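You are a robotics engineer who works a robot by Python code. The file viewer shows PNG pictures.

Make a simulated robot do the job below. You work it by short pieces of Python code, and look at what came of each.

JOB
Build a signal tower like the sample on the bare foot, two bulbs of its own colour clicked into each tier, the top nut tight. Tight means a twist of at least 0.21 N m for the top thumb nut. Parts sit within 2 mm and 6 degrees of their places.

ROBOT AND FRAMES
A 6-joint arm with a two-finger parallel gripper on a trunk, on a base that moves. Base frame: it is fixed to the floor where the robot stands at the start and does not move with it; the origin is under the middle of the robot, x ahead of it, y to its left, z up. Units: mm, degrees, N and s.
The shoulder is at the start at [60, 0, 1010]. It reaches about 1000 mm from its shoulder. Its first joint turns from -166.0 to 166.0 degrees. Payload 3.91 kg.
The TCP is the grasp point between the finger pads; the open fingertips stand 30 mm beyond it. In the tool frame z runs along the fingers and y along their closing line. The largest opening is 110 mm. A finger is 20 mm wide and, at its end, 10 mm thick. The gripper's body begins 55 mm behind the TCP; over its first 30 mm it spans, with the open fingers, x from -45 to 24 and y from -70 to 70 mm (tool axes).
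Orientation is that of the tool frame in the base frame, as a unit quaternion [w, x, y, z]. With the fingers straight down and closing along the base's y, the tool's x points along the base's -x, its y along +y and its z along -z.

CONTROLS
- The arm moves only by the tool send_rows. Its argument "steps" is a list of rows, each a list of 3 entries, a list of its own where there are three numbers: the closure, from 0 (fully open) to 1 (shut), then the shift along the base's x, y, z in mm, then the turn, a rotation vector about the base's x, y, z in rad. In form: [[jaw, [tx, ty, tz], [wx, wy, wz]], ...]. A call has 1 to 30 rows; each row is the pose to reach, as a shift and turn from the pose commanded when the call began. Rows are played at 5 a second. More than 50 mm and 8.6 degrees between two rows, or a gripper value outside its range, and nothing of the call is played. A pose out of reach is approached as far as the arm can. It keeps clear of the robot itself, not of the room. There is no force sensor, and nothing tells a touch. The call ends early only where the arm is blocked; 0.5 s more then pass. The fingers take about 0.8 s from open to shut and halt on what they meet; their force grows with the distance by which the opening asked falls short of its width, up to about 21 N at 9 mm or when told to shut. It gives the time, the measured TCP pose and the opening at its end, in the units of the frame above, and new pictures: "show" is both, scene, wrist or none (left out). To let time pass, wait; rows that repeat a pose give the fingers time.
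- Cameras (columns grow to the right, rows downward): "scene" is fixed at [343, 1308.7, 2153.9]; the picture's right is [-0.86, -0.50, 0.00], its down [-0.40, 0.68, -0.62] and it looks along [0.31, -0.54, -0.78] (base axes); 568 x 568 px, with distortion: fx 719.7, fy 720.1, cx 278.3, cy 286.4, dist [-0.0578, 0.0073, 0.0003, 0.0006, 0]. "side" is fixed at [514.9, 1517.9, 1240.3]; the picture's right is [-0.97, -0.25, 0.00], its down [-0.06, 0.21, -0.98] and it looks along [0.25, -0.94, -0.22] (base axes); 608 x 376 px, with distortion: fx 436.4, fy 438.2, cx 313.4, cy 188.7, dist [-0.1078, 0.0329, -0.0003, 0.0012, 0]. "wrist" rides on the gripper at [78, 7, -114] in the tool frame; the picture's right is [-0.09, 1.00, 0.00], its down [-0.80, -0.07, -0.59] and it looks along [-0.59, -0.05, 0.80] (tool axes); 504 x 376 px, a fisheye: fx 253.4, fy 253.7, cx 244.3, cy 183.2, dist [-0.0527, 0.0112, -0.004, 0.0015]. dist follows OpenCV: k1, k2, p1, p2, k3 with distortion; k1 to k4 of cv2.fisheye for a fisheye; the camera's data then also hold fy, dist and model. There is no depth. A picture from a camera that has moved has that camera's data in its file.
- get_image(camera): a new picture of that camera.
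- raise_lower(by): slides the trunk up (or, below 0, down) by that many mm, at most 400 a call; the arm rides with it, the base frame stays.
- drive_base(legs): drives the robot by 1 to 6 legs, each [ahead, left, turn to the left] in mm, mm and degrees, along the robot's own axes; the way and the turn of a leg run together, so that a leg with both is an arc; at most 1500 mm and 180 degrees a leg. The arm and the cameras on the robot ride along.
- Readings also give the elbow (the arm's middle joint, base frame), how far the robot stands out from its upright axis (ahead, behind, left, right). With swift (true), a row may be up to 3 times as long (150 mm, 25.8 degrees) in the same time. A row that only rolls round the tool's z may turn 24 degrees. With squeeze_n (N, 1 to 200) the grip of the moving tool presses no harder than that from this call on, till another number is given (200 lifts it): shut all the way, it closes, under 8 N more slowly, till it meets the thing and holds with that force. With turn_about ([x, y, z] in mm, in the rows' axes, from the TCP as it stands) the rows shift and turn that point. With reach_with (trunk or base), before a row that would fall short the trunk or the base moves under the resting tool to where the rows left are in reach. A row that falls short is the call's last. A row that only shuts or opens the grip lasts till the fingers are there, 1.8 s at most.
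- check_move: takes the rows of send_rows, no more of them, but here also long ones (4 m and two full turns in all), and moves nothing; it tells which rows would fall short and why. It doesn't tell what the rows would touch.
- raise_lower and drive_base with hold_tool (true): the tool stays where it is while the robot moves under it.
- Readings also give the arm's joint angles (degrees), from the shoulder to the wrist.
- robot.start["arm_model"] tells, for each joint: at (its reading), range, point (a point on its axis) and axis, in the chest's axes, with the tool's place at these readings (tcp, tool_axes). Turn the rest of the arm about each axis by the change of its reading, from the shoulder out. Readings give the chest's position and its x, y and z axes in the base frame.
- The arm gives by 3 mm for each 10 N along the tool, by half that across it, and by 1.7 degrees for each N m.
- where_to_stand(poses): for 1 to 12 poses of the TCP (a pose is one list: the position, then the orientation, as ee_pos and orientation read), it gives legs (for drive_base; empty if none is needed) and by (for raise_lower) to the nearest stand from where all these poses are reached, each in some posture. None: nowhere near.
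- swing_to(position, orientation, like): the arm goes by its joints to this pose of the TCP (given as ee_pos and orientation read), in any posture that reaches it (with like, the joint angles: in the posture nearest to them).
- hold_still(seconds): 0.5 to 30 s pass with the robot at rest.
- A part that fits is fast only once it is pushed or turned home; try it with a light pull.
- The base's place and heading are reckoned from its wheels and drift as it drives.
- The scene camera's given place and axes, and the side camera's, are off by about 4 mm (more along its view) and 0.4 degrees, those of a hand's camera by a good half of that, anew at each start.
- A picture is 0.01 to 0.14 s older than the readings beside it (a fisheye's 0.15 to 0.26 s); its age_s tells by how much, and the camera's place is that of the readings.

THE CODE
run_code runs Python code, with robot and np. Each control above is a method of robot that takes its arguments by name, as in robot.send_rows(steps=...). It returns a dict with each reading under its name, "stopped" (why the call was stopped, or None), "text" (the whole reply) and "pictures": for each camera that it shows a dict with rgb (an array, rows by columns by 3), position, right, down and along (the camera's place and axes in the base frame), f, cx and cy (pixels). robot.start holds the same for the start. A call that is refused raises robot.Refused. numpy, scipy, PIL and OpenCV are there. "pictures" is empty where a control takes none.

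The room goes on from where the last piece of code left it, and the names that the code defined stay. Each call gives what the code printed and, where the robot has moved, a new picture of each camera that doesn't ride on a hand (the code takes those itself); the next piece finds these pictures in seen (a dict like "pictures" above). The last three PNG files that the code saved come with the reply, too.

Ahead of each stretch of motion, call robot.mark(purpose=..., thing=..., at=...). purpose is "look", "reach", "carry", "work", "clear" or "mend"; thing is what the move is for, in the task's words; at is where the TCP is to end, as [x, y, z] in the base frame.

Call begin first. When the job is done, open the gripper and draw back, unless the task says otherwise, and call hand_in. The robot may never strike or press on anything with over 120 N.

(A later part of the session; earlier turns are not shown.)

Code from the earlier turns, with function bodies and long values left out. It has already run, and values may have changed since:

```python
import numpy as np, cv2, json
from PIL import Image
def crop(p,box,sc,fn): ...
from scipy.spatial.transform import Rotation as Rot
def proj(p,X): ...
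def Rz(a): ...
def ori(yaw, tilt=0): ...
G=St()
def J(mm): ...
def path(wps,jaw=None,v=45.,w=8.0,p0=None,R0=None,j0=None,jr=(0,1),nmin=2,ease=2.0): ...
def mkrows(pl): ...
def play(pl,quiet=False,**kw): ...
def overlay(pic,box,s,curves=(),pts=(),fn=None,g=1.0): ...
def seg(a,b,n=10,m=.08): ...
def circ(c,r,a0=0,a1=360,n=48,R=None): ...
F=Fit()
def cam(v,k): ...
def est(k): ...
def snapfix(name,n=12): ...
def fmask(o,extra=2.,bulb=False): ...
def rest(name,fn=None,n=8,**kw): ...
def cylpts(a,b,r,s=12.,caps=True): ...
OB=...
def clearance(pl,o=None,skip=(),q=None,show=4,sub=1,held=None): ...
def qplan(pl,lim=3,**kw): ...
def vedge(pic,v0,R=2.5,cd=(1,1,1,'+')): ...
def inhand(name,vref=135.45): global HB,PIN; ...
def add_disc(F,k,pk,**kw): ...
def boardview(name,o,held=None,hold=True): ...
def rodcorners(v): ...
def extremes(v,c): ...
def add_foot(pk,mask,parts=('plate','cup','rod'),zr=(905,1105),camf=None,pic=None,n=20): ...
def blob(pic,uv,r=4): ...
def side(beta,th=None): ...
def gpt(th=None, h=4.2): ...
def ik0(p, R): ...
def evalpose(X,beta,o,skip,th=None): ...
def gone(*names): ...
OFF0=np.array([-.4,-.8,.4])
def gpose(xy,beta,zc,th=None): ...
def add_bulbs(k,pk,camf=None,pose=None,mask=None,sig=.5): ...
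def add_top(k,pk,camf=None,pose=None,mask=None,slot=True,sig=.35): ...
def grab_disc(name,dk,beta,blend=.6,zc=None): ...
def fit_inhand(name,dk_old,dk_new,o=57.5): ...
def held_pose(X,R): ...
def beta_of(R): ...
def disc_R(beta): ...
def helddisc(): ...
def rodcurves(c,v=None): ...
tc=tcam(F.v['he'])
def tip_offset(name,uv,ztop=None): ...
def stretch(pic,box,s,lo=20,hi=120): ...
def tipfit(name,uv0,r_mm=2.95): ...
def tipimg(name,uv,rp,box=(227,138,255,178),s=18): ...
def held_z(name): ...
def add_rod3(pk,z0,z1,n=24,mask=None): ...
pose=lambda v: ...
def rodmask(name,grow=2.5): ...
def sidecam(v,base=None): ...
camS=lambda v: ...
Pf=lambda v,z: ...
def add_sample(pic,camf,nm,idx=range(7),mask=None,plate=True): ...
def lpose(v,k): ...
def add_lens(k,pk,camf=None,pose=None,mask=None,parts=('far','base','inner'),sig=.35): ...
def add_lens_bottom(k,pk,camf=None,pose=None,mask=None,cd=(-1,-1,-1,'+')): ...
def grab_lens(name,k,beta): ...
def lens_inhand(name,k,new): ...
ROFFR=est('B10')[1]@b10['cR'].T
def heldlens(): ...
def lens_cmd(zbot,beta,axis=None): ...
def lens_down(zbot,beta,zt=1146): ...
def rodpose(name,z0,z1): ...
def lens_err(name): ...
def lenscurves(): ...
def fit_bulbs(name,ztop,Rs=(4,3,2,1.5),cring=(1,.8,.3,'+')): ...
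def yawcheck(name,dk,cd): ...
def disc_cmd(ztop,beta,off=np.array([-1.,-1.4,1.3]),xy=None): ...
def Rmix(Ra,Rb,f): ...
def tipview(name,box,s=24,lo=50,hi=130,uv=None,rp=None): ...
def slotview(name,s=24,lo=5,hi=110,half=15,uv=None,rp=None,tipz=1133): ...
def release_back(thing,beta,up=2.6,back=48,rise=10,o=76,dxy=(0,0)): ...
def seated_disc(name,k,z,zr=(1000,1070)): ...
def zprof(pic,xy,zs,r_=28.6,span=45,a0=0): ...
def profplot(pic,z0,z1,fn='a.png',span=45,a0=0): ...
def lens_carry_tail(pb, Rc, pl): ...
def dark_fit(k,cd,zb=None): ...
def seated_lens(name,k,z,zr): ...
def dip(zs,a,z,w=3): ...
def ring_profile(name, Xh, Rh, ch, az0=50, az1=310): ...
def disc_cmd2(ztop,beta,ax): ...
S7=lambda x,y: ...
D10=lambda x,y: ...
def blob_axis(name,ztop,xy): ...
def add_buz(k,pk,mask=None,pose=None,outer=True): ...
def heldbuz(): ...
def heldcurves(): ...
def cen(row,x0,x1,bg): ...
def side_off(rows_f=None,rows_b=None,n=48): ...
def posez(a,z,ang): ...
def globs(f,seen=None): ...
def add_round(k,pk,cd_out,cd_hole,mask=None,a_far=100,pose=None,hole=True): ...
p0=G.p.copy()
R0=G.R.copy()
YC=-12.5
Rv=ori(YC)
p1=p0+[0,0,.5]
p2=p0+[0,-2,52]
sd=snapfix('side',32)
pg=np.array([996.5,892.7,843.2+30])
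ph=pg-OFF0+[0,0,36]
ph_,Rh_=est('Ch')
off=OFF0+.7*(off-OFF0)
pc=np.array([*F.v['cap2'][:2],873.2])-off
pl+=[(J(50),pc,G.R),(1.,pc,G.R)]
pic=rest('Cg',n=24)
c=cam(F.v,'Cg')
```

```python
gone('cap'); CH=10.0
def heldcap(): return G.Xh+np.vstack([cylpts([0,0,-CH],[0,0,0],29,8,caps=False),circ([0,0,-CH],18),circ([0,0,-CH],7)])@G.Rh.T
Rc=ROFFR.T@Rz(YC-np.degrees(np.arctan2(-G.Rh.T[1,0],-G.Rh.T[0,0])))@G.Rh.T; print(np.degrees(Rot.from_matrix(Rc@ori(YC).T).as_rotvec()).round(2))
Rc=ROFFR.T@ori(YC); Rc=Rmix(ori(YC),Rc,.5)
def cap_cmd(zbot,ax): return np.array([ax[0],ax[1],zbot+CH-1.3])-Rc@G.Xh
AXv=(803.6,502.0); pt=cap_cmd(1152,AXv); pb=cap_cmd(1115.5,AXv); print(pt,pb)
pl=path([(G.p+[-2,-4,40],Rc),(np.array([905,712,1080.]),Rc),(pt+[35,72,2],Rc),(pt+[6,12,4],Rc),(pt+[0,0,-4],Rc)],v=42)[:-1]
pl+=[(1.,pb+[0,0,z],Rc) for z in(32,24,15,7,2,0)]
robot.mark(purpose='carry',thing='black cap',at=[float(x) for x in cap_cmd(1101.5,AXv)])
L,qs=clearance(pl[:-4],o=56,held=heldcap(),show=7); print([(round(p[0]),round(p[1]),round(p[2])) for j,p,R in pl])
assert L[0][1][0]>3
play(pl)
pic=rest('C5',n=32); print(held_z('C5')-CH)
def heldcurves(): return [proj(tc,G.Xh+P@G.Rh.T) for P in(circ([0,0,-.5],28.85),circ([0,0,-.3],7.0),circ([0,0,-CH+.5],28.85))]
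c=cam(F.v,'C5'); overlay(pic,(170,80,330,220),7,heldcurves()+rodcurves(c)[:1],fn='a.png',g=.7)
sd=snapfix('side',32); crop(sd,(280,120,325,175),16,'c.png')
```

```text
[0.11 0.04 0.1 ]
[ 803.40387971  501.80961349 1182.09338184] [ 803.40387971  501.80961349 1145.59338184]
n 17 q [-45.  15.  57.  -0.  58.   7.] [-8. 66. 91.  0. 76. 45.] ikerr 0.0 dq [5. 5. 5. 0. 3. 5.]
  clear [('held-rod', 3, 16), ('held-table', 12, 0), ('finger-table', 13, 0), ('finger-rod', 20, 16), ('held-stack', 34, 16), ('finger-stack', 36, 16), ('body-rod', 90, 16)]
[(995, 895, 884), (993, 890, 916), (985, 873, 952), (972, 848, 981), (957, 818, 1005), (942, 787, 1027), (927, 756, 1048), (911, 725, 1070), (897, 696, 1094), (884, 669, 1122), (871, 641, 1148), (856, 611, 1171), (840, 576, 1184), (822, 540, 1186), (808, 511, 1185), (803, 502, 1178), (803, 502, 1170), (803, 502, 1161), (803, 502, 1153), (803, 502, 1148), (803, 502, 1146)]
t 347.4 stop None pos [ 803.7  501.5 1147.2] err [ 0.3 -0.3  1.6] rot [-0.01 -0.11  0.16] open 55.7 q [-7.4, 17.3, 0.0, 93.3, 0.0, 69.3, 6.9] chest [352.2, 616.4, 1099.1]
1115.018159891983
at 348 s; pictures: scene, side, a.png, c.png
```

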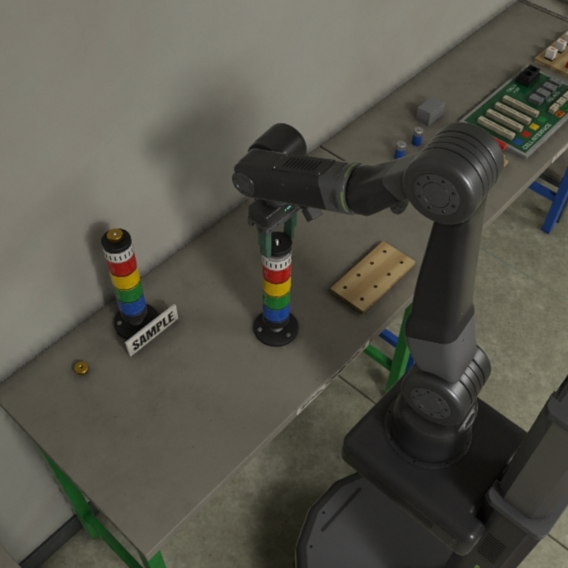

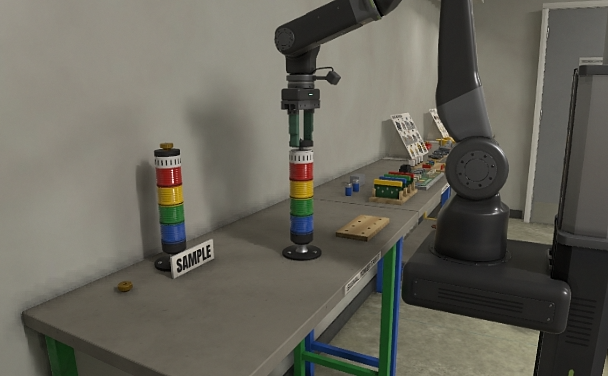

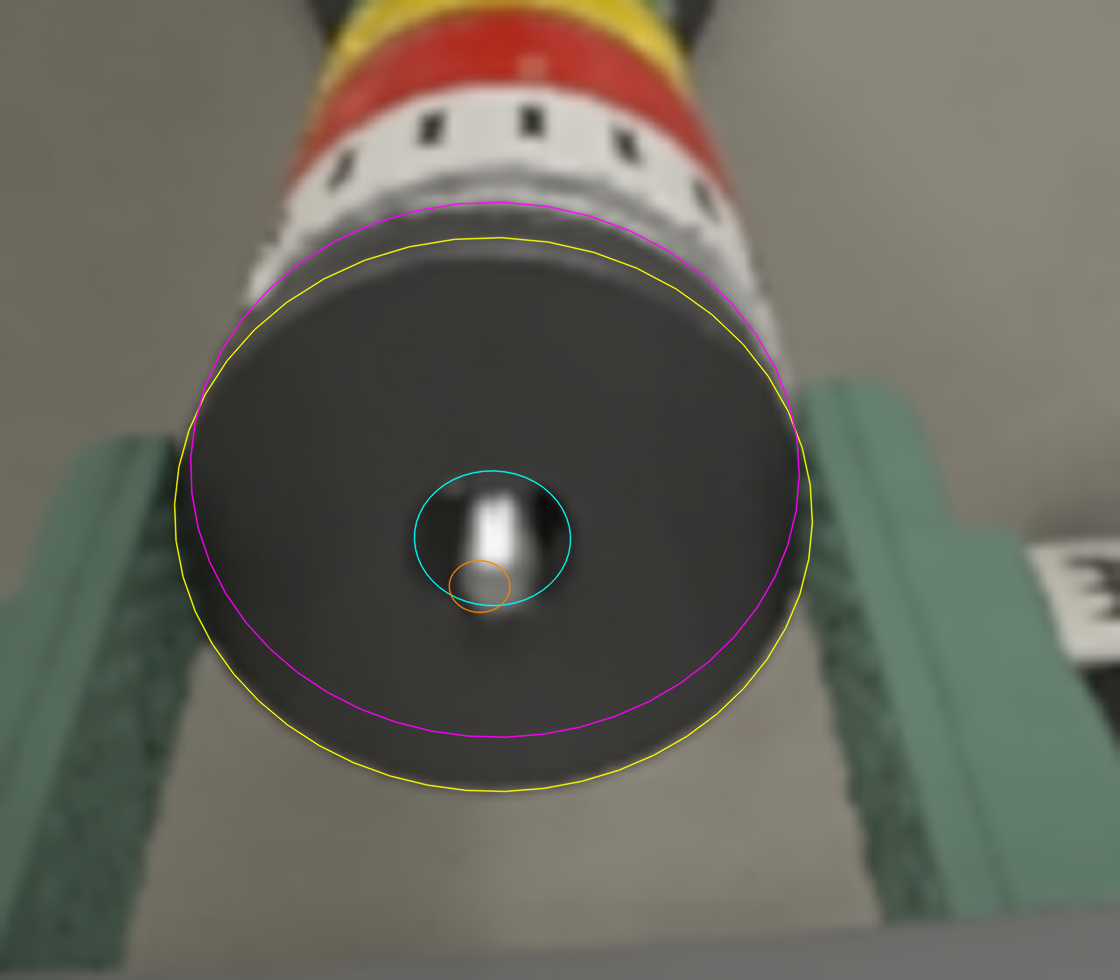

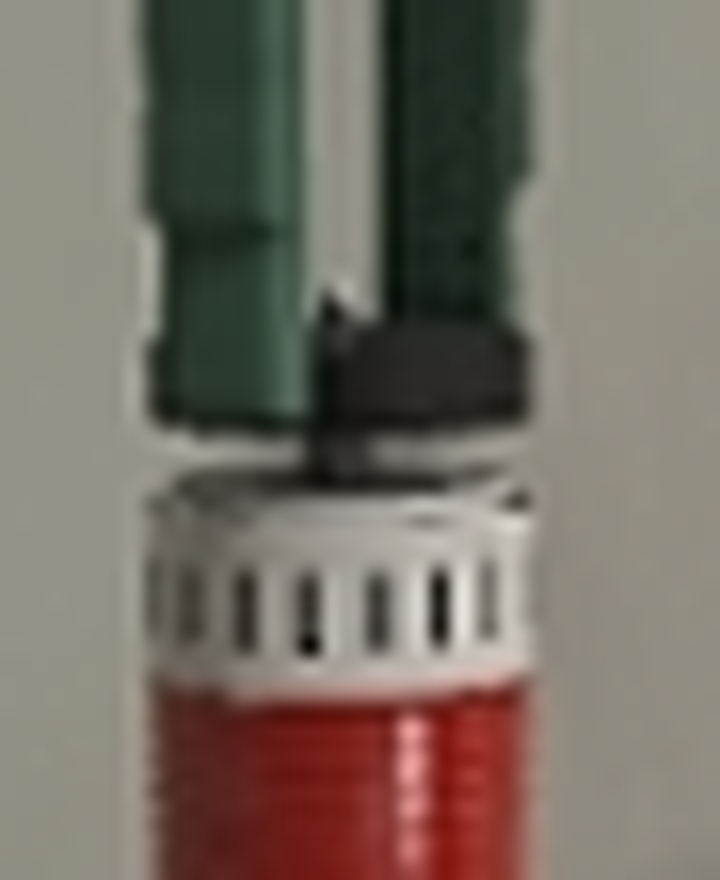

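```python
uv=np.array([170+497/7-.5,80+588/7-.5]); print('tip - cap axis',tip_offset('C5',uv).round(2))
k='bz_s'; F.var(k,[*F.v['foot'],1075.0],[3,3,.7]); c=cam(F.v,'C5'); az=np.degrees(np.arctan2(*(c['position'][:2]-F.v['foot'])[::-1]))
F.cur=[c_ for c_ in F.cur if not c_['name'].startswith('bz_s')]
F.curve(pic,lambda v,az=az:proj(cam(v,'C5'),circ(v['bz_s'],28.7,az-62,az+62,30)),sig=.3,name='bz_s low',cdir=(0,1,1,'+'))
for s_ in(-1,1):
    F.curve(pic,lambda v,az=az,s_=s_:proj(cam(v,'C5'),seg(circ(v['bz_s'],28.7,az+s_*68.5,az+s_*68.5,1)[0]+[0,0,4],circ(v['bz_s'],28.7,az+s_*68.5,az+s_*68.5,1)[0]+[0,0,24],10,0)),sig=.3,name='bz_s side',cdir=(1,1,1),minst=2)
F.solve(Rs=(5,3,2,1.5),only=[k]); F.report([k],curves=k)
capb=c['tp']+c['tR']@(G.Xh-G.Rh[:,2]*CH); print('buzzer - cap',(F.v[k][:2]-capb[:2]).round(2))
F.draw(pic,(190,75,300,185),9,'a.png',g=.7)
print(sd['f32'].mean(2)[139:156,284:318].round().astype(int))
```

```text
tip - cap axis [0.12 0.51 0.  ]
bz_s [ 803.88  502.22 1075.77] +- [0.12 0.06 0.48]
   bz_s low 30 mean -0.03 rms 0.30
   bz_s side 10 mean 0.03 rms 0.39
   bz_s side 10 mean 0.05 rms 0.36
buzzer - cap [0.35 0.84]
[[143 142 142 144 147 146  52  42  49  49  49  50  62  83  85 112  27  76 125  94  20  26  25  23  22  19  30  68 119 148 142 141 142 142]
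 [143 143 142 144 151 141  52  43  49  49  49  51  61  82  88  70  37  56  59  47  30  37  37  38  37  36  36  46  93 146 143 141 142 142]
 [143 142 143 145 146  85  36  45  48  48  49  49  61  81  91  54  38  53  34  33  38  40  42  42  43  43  42  31  47 116 146 142 142 142]
 [143 143 142 146 147  63  32  46  47  48  49  50  60  81  93  48  22  31  31  34  36  39  41  41  43  42  41  37  48 115 147 141 142 142]
 [144 144 144 146 157  70  33  47  49  49  49  50  60  80  92  43  13  25  31  34  38  41  42  42  43  42  41  38  50 116 147 141 141 142]
 [144 144 144 146 157  71  32  44  46  47  47  49  58  81  94  46  15  26  30  34  38  40  42  40  42  43  40  37  49 115 146 140 141 141]
 [144 144 144 145 154  69  23  33  37  38  38  39  50  74  86  43  14  23  27  30  34  38  41  35  35  35  30  27  43 113 144 140 139 141]
 [144 144 144 145 151 114  63  64  36  37  36  30  23  33  39  24  15  21  22  23  26  29  29  44  45  56  64  69  86 128 142 140 140 141]
 [144 144 144 145 147 151 148 150 106 108 108  98  80  81  78  32  31  37  42  71  88  86  86 103 108 124 135 145 147 141 138 139 138 140]
 [144 144 144 144 145 146 149 154 158 151 142 136 129 123  98  40  36  50  52  86 112 111 120 131 144 144 146 144 141 138 138 138 139 139]
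 [144 144 144 144 145 147 136 112  92  85  80  76  64  62  46  23  22  45  42  51  64  69  75  88  96  88  93 122 140 139 137 138 138 139]
 [144 144 144 145 148 137 113  63  66  71  65  65  52  45  44  38  32  39  38  46  48  51  54  63 109 124 150 162 121 140 137 138 139 138]
 [144 144 144 146 143 100  88  92  68  68  80  92  92 101 112 121 130 134 141 146 149 170 183 179 178 174 165 115  75 130 136 137 138 138]
 [144 144 144 146 147 115  93 102  87  89  86  96 122 132 132 139 146 151 157 163 162 151 134 147 167 182 189 198 190 155 134 137 138 138]
 [144 144 144 146 147 117  98  96  90  95 108 121 132 139 146 151 156 160 163 168 171 176 179 180 180 179 176 191 185 149 134 136 137 138]
 [144 144 144 146 147 107 100  95  92  95 110 118 125 133 141 146 151 155 160 165 169 173 180 182 182 181 163 188 177 140 133 135 137 138]
 [144 144 144 146 149  84  93  79  84 103 102  89 129 139 132 120 154 158 156 135 156 179 178 118 187 185 123 179 169 131 133 135 136 137]]
at 348 s; pictures: a.png
```

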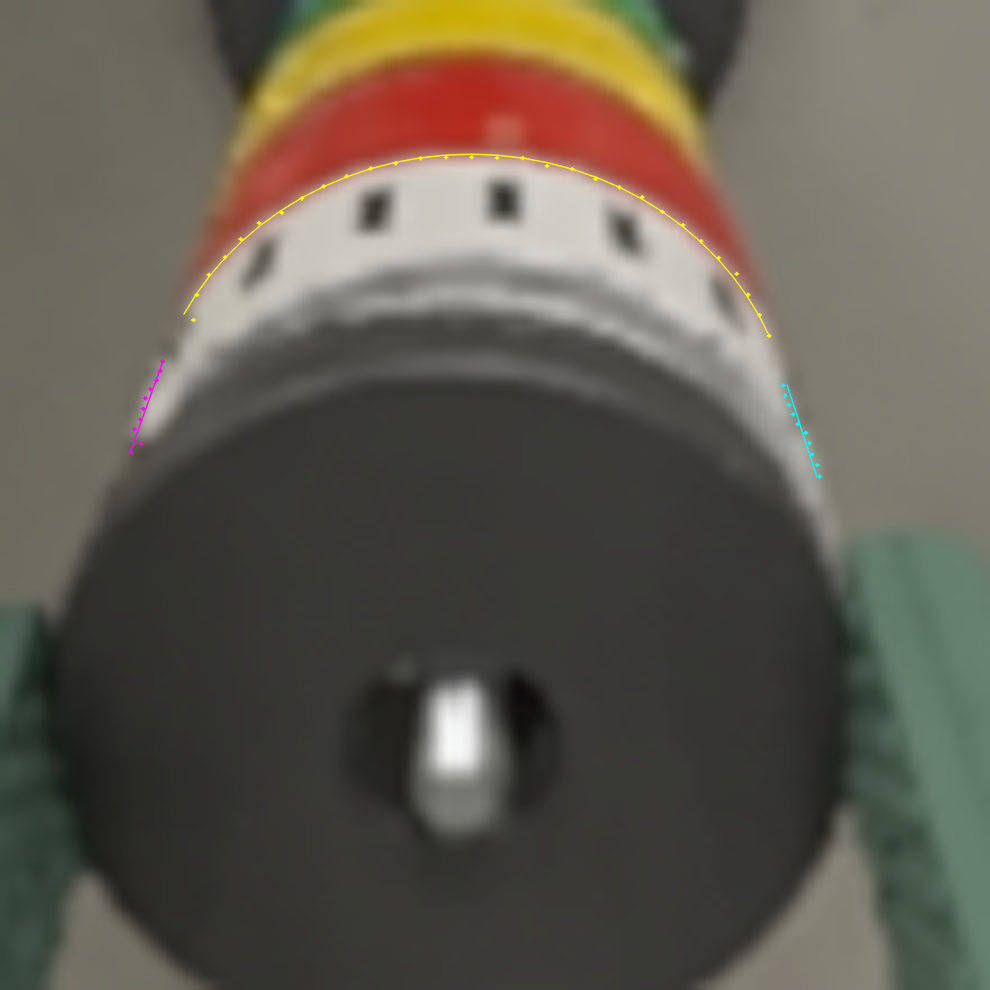

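```python
play(path([(G.p+[0,.75,-3],None),(G.p+[0,.75,-15.6],None)],v=3.5))
pic=rest('C6',n=32); print(held_z('C6')-CH)
c=cam(F.v,'C6'); overlay(pic,(170,80,330,220),7,heldcurves()+rodcurves(c)[:1],fn='a.png',g=.7)
sd=snapfix('side',32); G.sd_C6=sd; profplot(sd,1020,1140,fn='b.png',span=22,a0=25)
A_=overlay(sd,(280,130,325,200),12,[],g=.7); B_=overlay(sd,(146,132,191,202),12,[],g=.7)
Image.fromarray(np.hstack([A_,B_])).save('c.png')
```

```text
t 349.5 stop None pos [ 803.6  501.6 1134. ] err [ 0.2 -1.   4. ] rot [-0.02 -0.23  0.16] open 55.7 q [-7.5, 18.1, 0.0, 94.4, -0.1, 67.2, 7.0] chest [351.7, 616.7, 1099.3]
1103.0450321260741
at 350 s; pictures: scene, side, a.png, b.png, c.png
```

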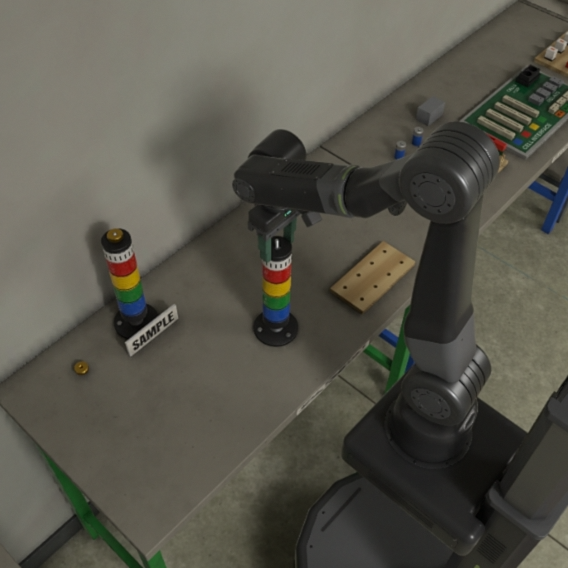

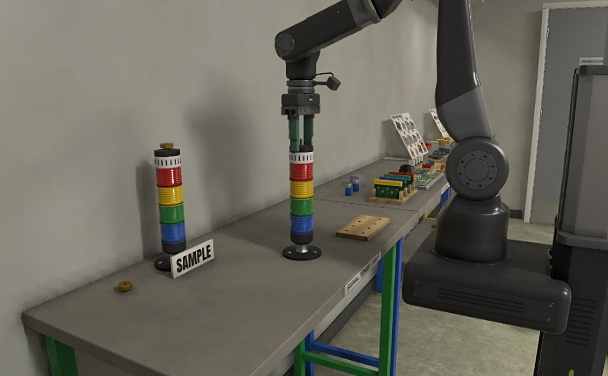

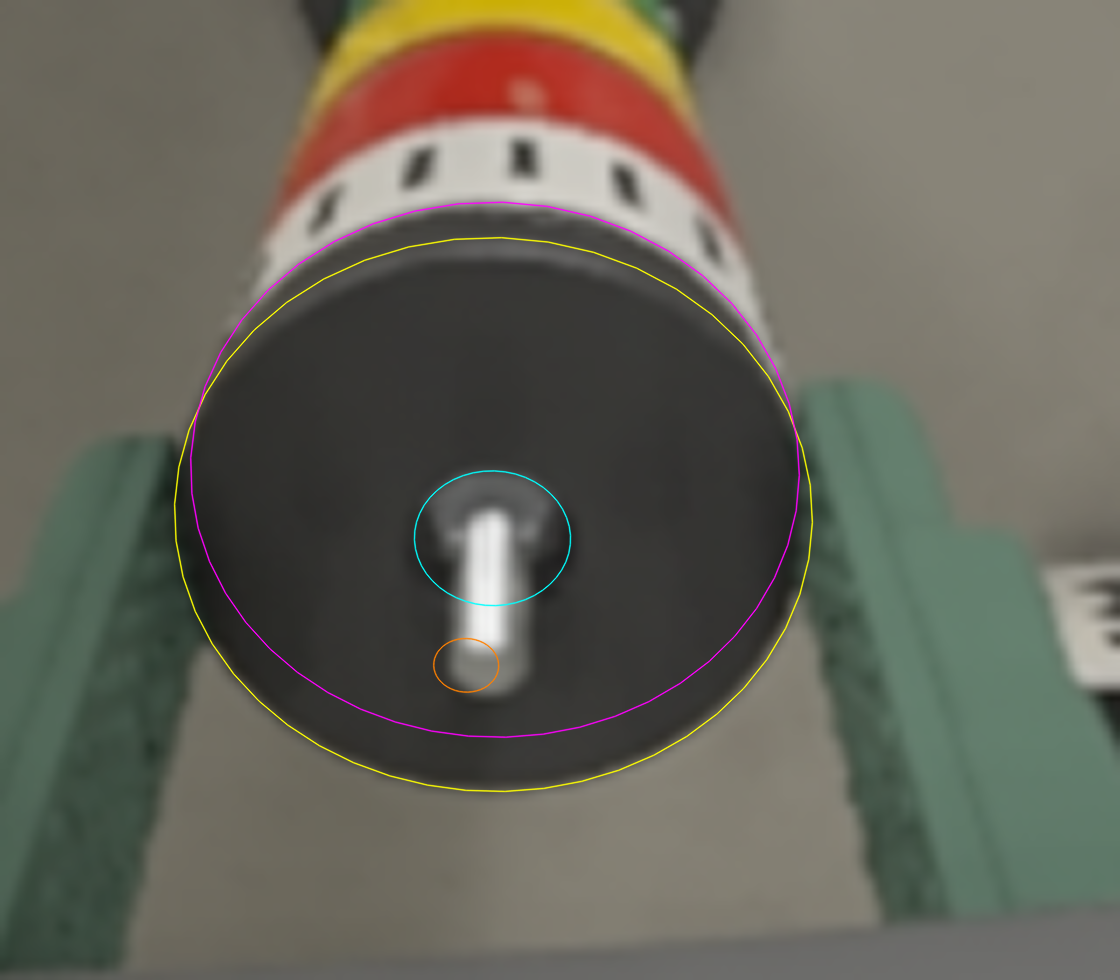

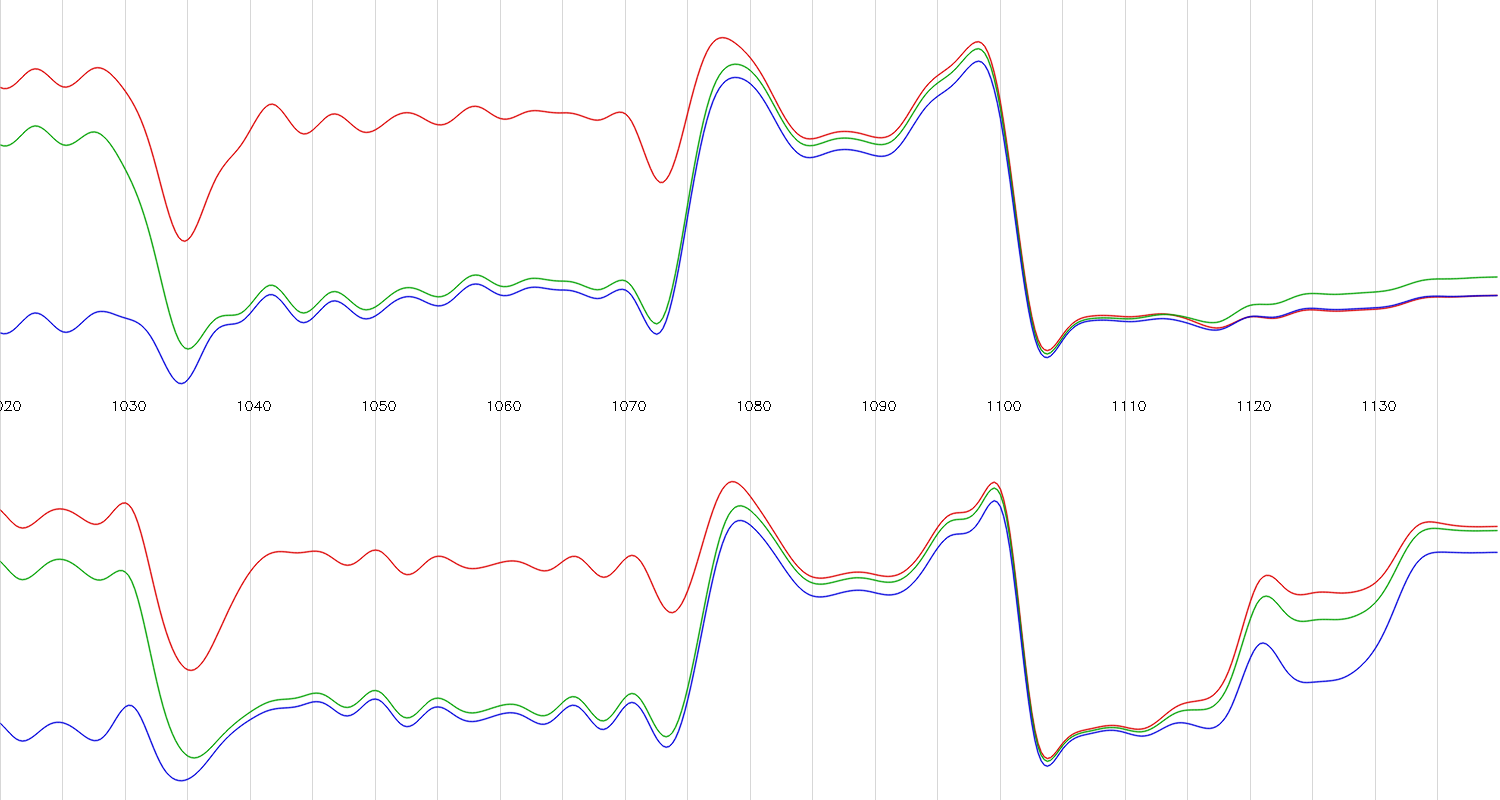

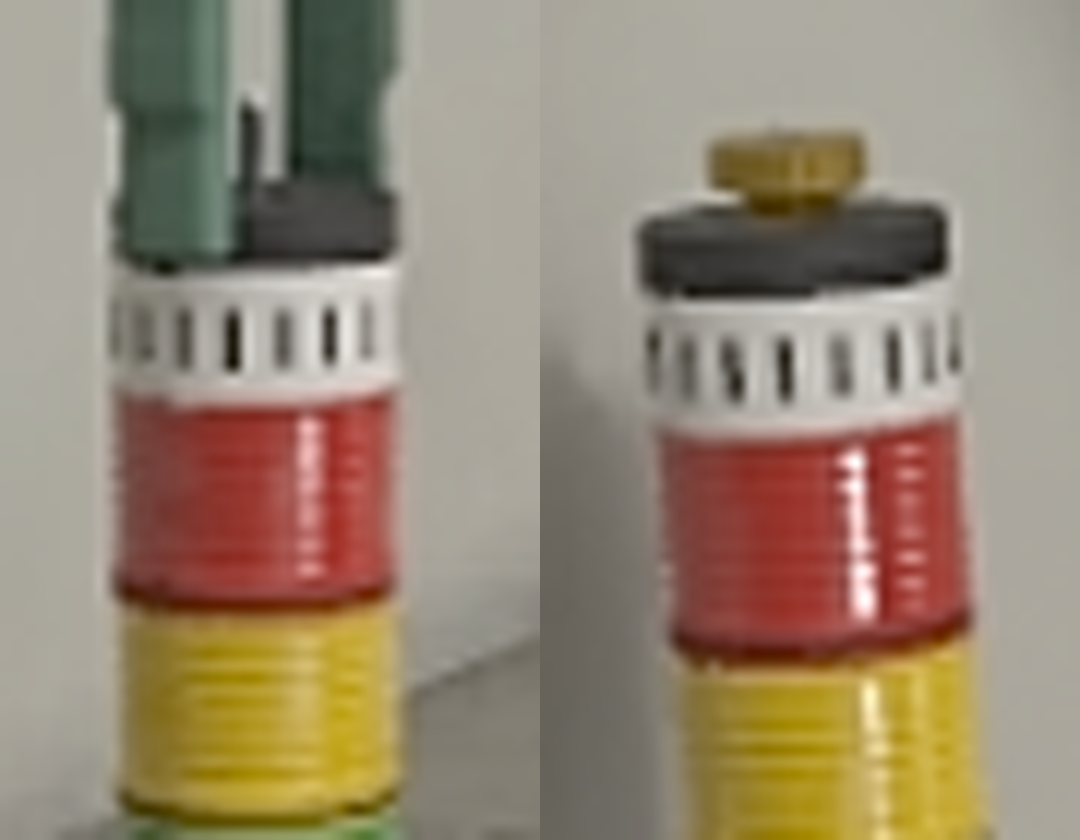

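```python
G.seat['cap']=(G.p.copy(),G.R.copy(),G.Xh.copy(),G.Rh.copy())
uv=np.array([170+489/7-.5,80+668/7-.5]); print('tip - cap axis',tip_offset('C6',uv).round(2), (G.p+G.R@G.Xh)[:2])
OB['stack']=(*F.v['foot'],29,1112)
p0=G.p.copy(); R0=G.R.copy(); p1=p0+[0,0,2.6]; p2=p0+[0,0,48]
pl=[(J(63),p0+[0,0,1.3],R0),(J(72),p1,R0),(J(72),p1,R0)]+path([(p2,R0)],j0=J(72),p0=p1,v=24)
robot.mark(purpose='clear',thing='black cap',at=[float(x) for x in p2])
play(pl)
pic=rest('C7',n=32); sd=snapfix('side',32); G.sd_C7=sd; profplot(sd,1020,1140,fn='b.png')
c=cam(F.v,'C7'); overlay(pic,(180,60,310,190),7,rodcurves(c)[:1],fn='a.png',g=.7)
A_=overlay(sd,(280,130,325,200),12,[],g=.7); B_=overlay(sd,(146,132,191,202),12,[],g=.7)
Image.fromarray(np.hstack([A_,B_])).save('c.png')
Rv=ori(YC); pg=np.array([1101,806.8,844.6+30]); ph=pg-np.array([1.,-1.3,1.2])+[0,0,30]
pl=path([(p2+[22,52,6],R0),(np.array([940,720,1110.]),Rv),(ph+[-24,-2,62],Rv),(ph,Rv)],jaw=J(46),v=42,jr=(.2,.7))
L,qs=clearance(pl+[(J(46),pg,Rv)],show=9); print([(round(p[0]),round(p[1]),round(p[2])) for j,p,R in pl]); print(robot.check_move(steps=mkrows(pl))['text'][:200])
```

```text
tip - cap axis [0.08 0.03 0.  ] [803.6  502.75]
t 351.9 stop None pos [ 802.7  500.3 1178.4] err [-0.7 -2.3  0.4] rot [0.25 0.2  0.16] open 71.7 q [-7.2, 15.5, 0.0, 89.8, 0.3, 74.8, 6.6] chest [352.1, 616.4, 1099.1]
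n 17 q [-35.  16.  37.  -0.  68.   9.] [-10.  75.  89.  -0.  76.  35.] ikerr 0.0 dq [5. 5. 6. 0. 2. 5.]
  clear [('finger-table', 4, 16), ('finger-nut', 8, 16), ('finger-rod', 19, 1), ('finger-stack', 38, 0), ('wrist-wall', 40, 16), ('body-sign7', 44, 16), ('body-sample', 51, 9), ('body-wall', 55, 16), ('finger-sign7', 58, 16)]
[(808, 513, 1180), (820, 542, 1184), (838, 578, 1182), (857, 611, 1174), (877, 643, 1161), (897, 672, 1145), (920, 699, 1127), (944, 723, 1107), (969, 745, 1086), (995, 765, 1063), (1021, 782, 1038), (1045, 795, 1010), (1068, 804, 979), (1086, 807, 944), (1097, 808, 915), (1100, 808, 903)]
every row is in reach
at 352 s; pictures: scene, side, b.png, a.png, c.png
```

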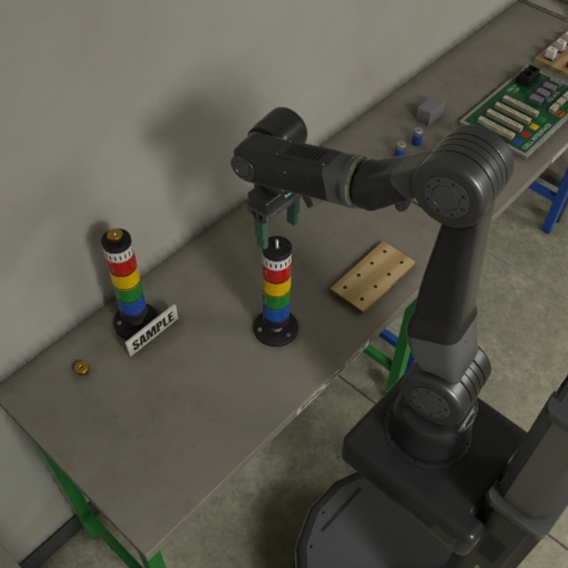

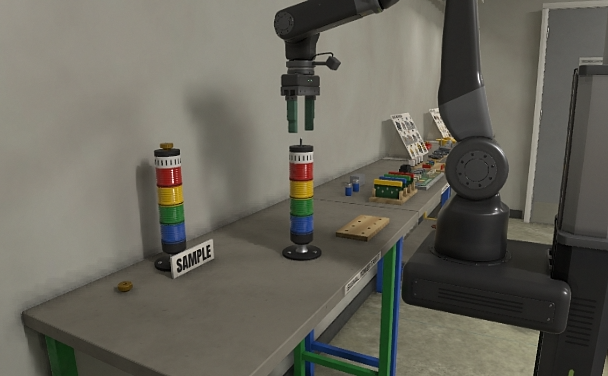

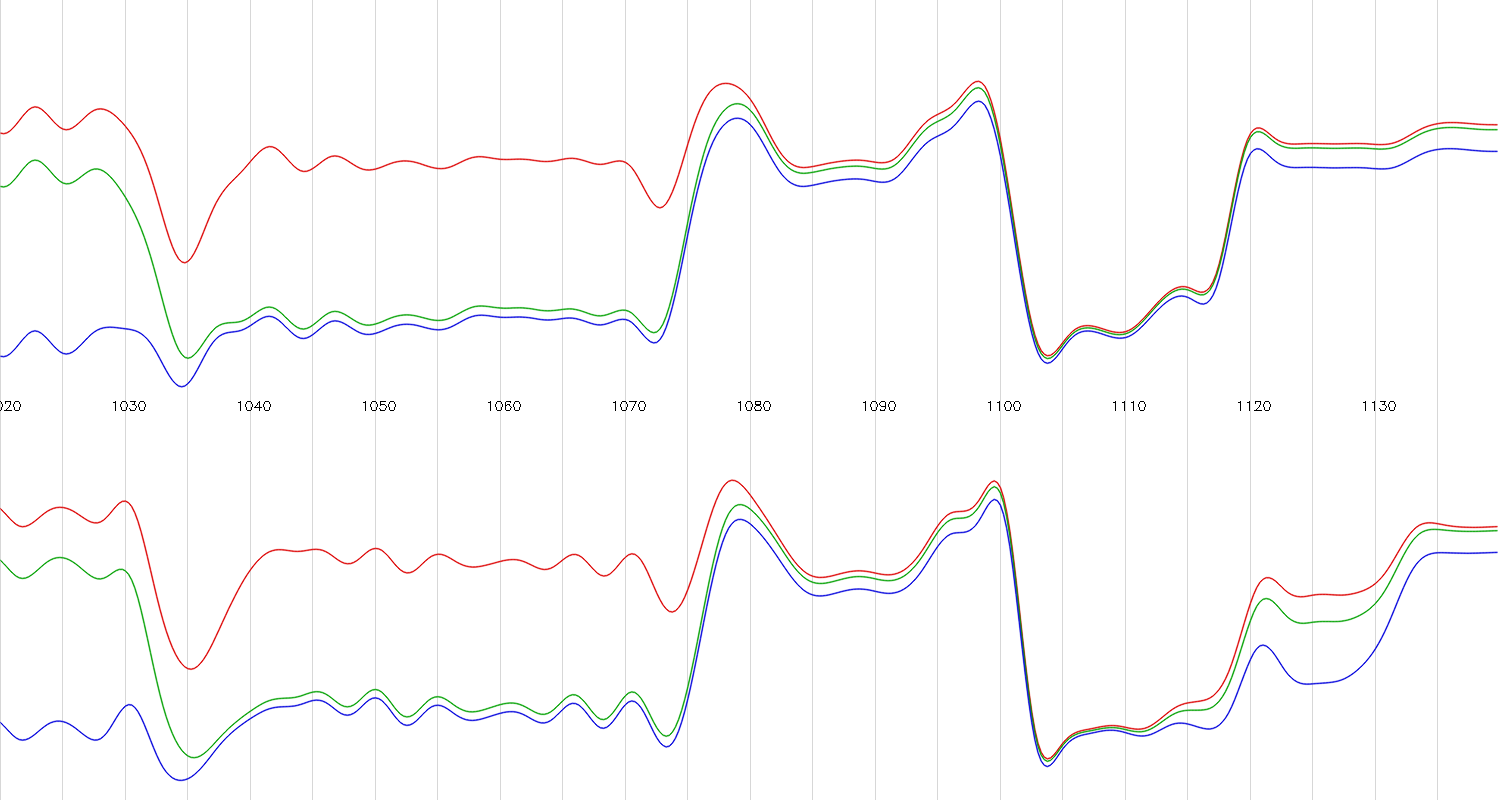

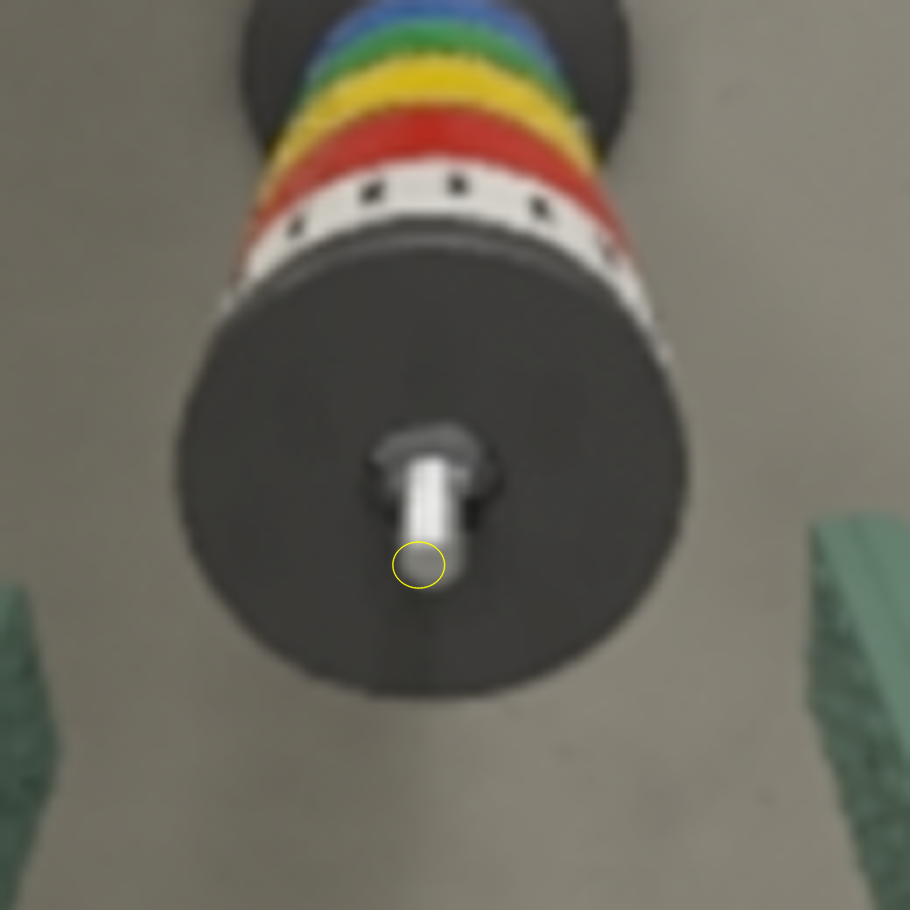

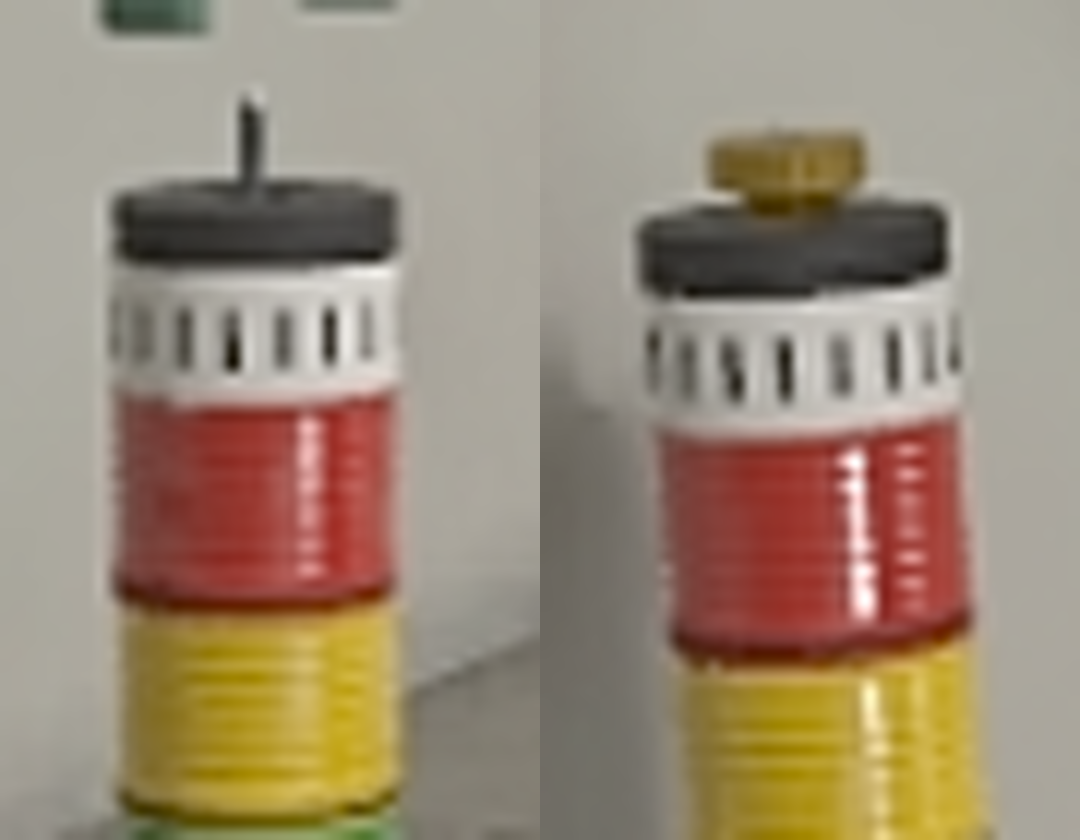

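```python
robot.mark(purpose='reach',thing='top thumb nut',at=[float(x) for x in pg])
play(pl)
pic=rest('Nh',n=32)
F.var('nut2',F.v['nut1'],[3,3,1.0,1,.8]); add_round('nut2','Nh',(.3,0,-1,'+'),(-1,-1,0,'+'),mask=fmask(46))
F.solve(Rs=(5,3,2,1.5),only=['nut2']); F.report(['nut2'],curves='nut2')
Image.fromarray(np.hstack([F.draw(pic,(205,100,280,175),10,g=.8),overlay(pic,(205,100,280,175),10,[],g=.8)])).save('a.png')
sd=snapfix('side',32); crop(sd,(105,255,150,300),16,'b.png')
```

```text
t 356.0 stop None pos [1100.2  807.5  903.8] err [ 0.2 -0.6  0.4] rot [ 0.11 -0.01 -0.02] open 46.4 q [-34.4, 71.7, 0.0, 38.5, 0.0, 69.6, 34.0] chest [353.9, 617.3, 1100.0]
nut2 [1103.98  807.11  855.5    14.36    3.18] +- [0.49 0.17 0.98 0.11 0.12]
   nut2 Nh far 29 mean -0.07 rms 0.55
   nut2 Nh hole 12 mean 0.03 rms 0.28
at 356 s; pictures: scene, side, a.png, b.png
```

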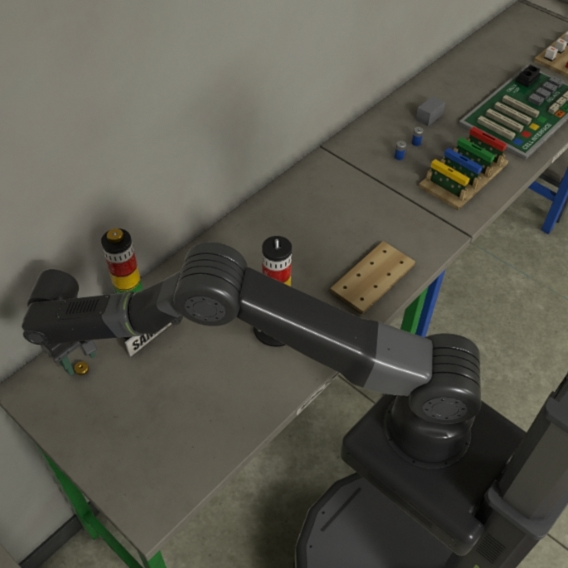

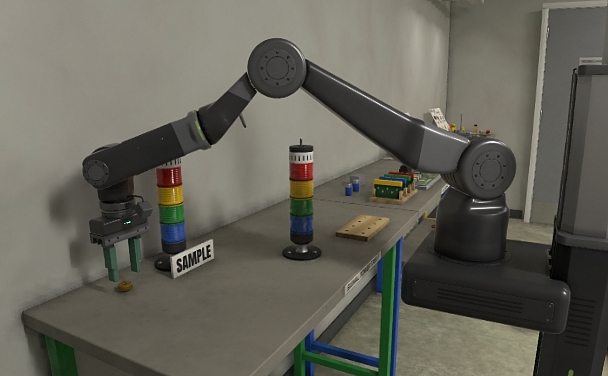

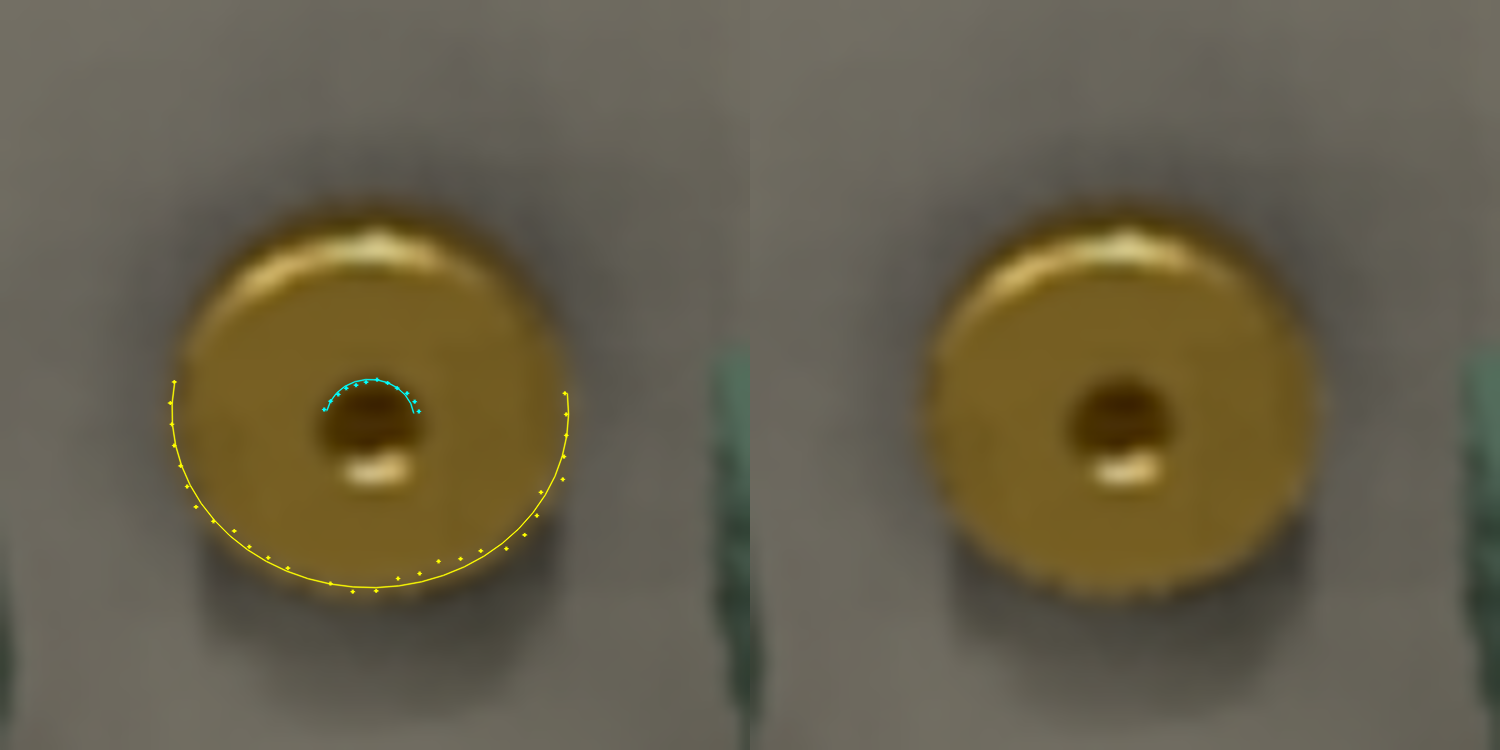

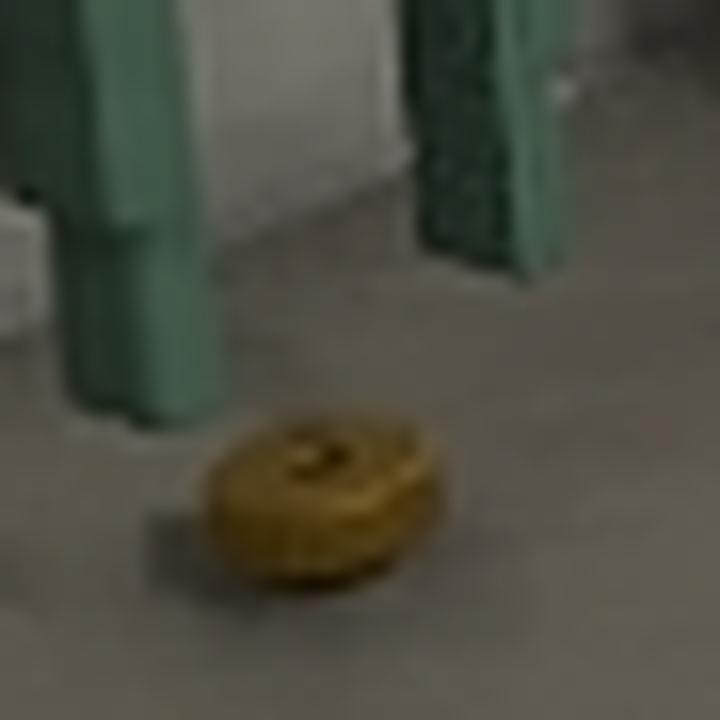

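```python
ph_,Rh_=est('Nh'); off=ph_-G.p; off[2]=1.2
pc=np.array([1103.6,807.1,874.8])-off; print(pc)
play(path([(pc+[0,0,10],G.R),(pc,G.R)],jaw=J(39),v=12))
pic=rest('Ng0',n=48)
NH=15.0
F.var('nut3',[1103.6,807.1,856.6,14.6,3.3],[3,3,.3,1,.8]); add_round('nut3','Ng0',(.3,0,-1,'+'),(-1,-1,0,'+'),mask=fmask(39,extra=1))
c=cam(F.v,'Ng0'); az=np.degrees(np.arctan2(*(c['position'][:2]-F.v['nut3'][:2])[::-1]))
F.var('nhd',[10.],[1.5])
F.curve(pic,lambda v,az=az:proj(cam(v,'Ng0'),circ([*v['nut3'][:2],v['nut3'][2]-v['nhd'][0]+.5],v['nut3'][3],az-55,az+55,16)),sig=.4,name='nut3 Ng0 base',cdir=(0,0,-1,'+'),mask=fmask(39,extra=1))
F.solve(Rs=(5,3,2,1.5),only=['nut3','nhd']); F.report(['nut3','nhd'],curves='nut3')
print('in hand',((F.v['nut3'][:3]-c['tp'])@c['tR']).round(2))
Image.fromarray(np.hstack([F.draw(pic,(195,110,285,200),9,g=.8),overlay(pic,(195,110,285,200),9,[],g=.8)])).save('a.png')
sd=snapfix('side',32); crop(sd,(105,255,150,300),16,'b.png')
```

```text
[1102.60922826  808.27412495  873.6       ]
t 358.2 stop None pos [1102.2  807.5  875.3] err [-0.4 -0.8  1.7] rot [ 0.22 -0.14 -0.02] open 39.2 q [-34.3, 74.5, 0.0, 37.5, 0.0, 67.7, 34.0] chest [353.9, 617.3, 1100.0]
nut3 [1103.62  808.09  856.6    14.08    0.88] +- [0.2  0.09 0.3  0.08 0.1 ]
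nhd [13.12] +- [0.46]
   nut3 Ng0 far 29 mean 0.00 rms 0.59
   nut3 Ng0 hole 12 mean 0.04 rms 0.38
   nut3 Ng0 base 16 mean 0.04 rms 0.23
in hand [ 0.27  0.36 16.36]
at 359 s; pictures: scene, side, a.png, b.png
```

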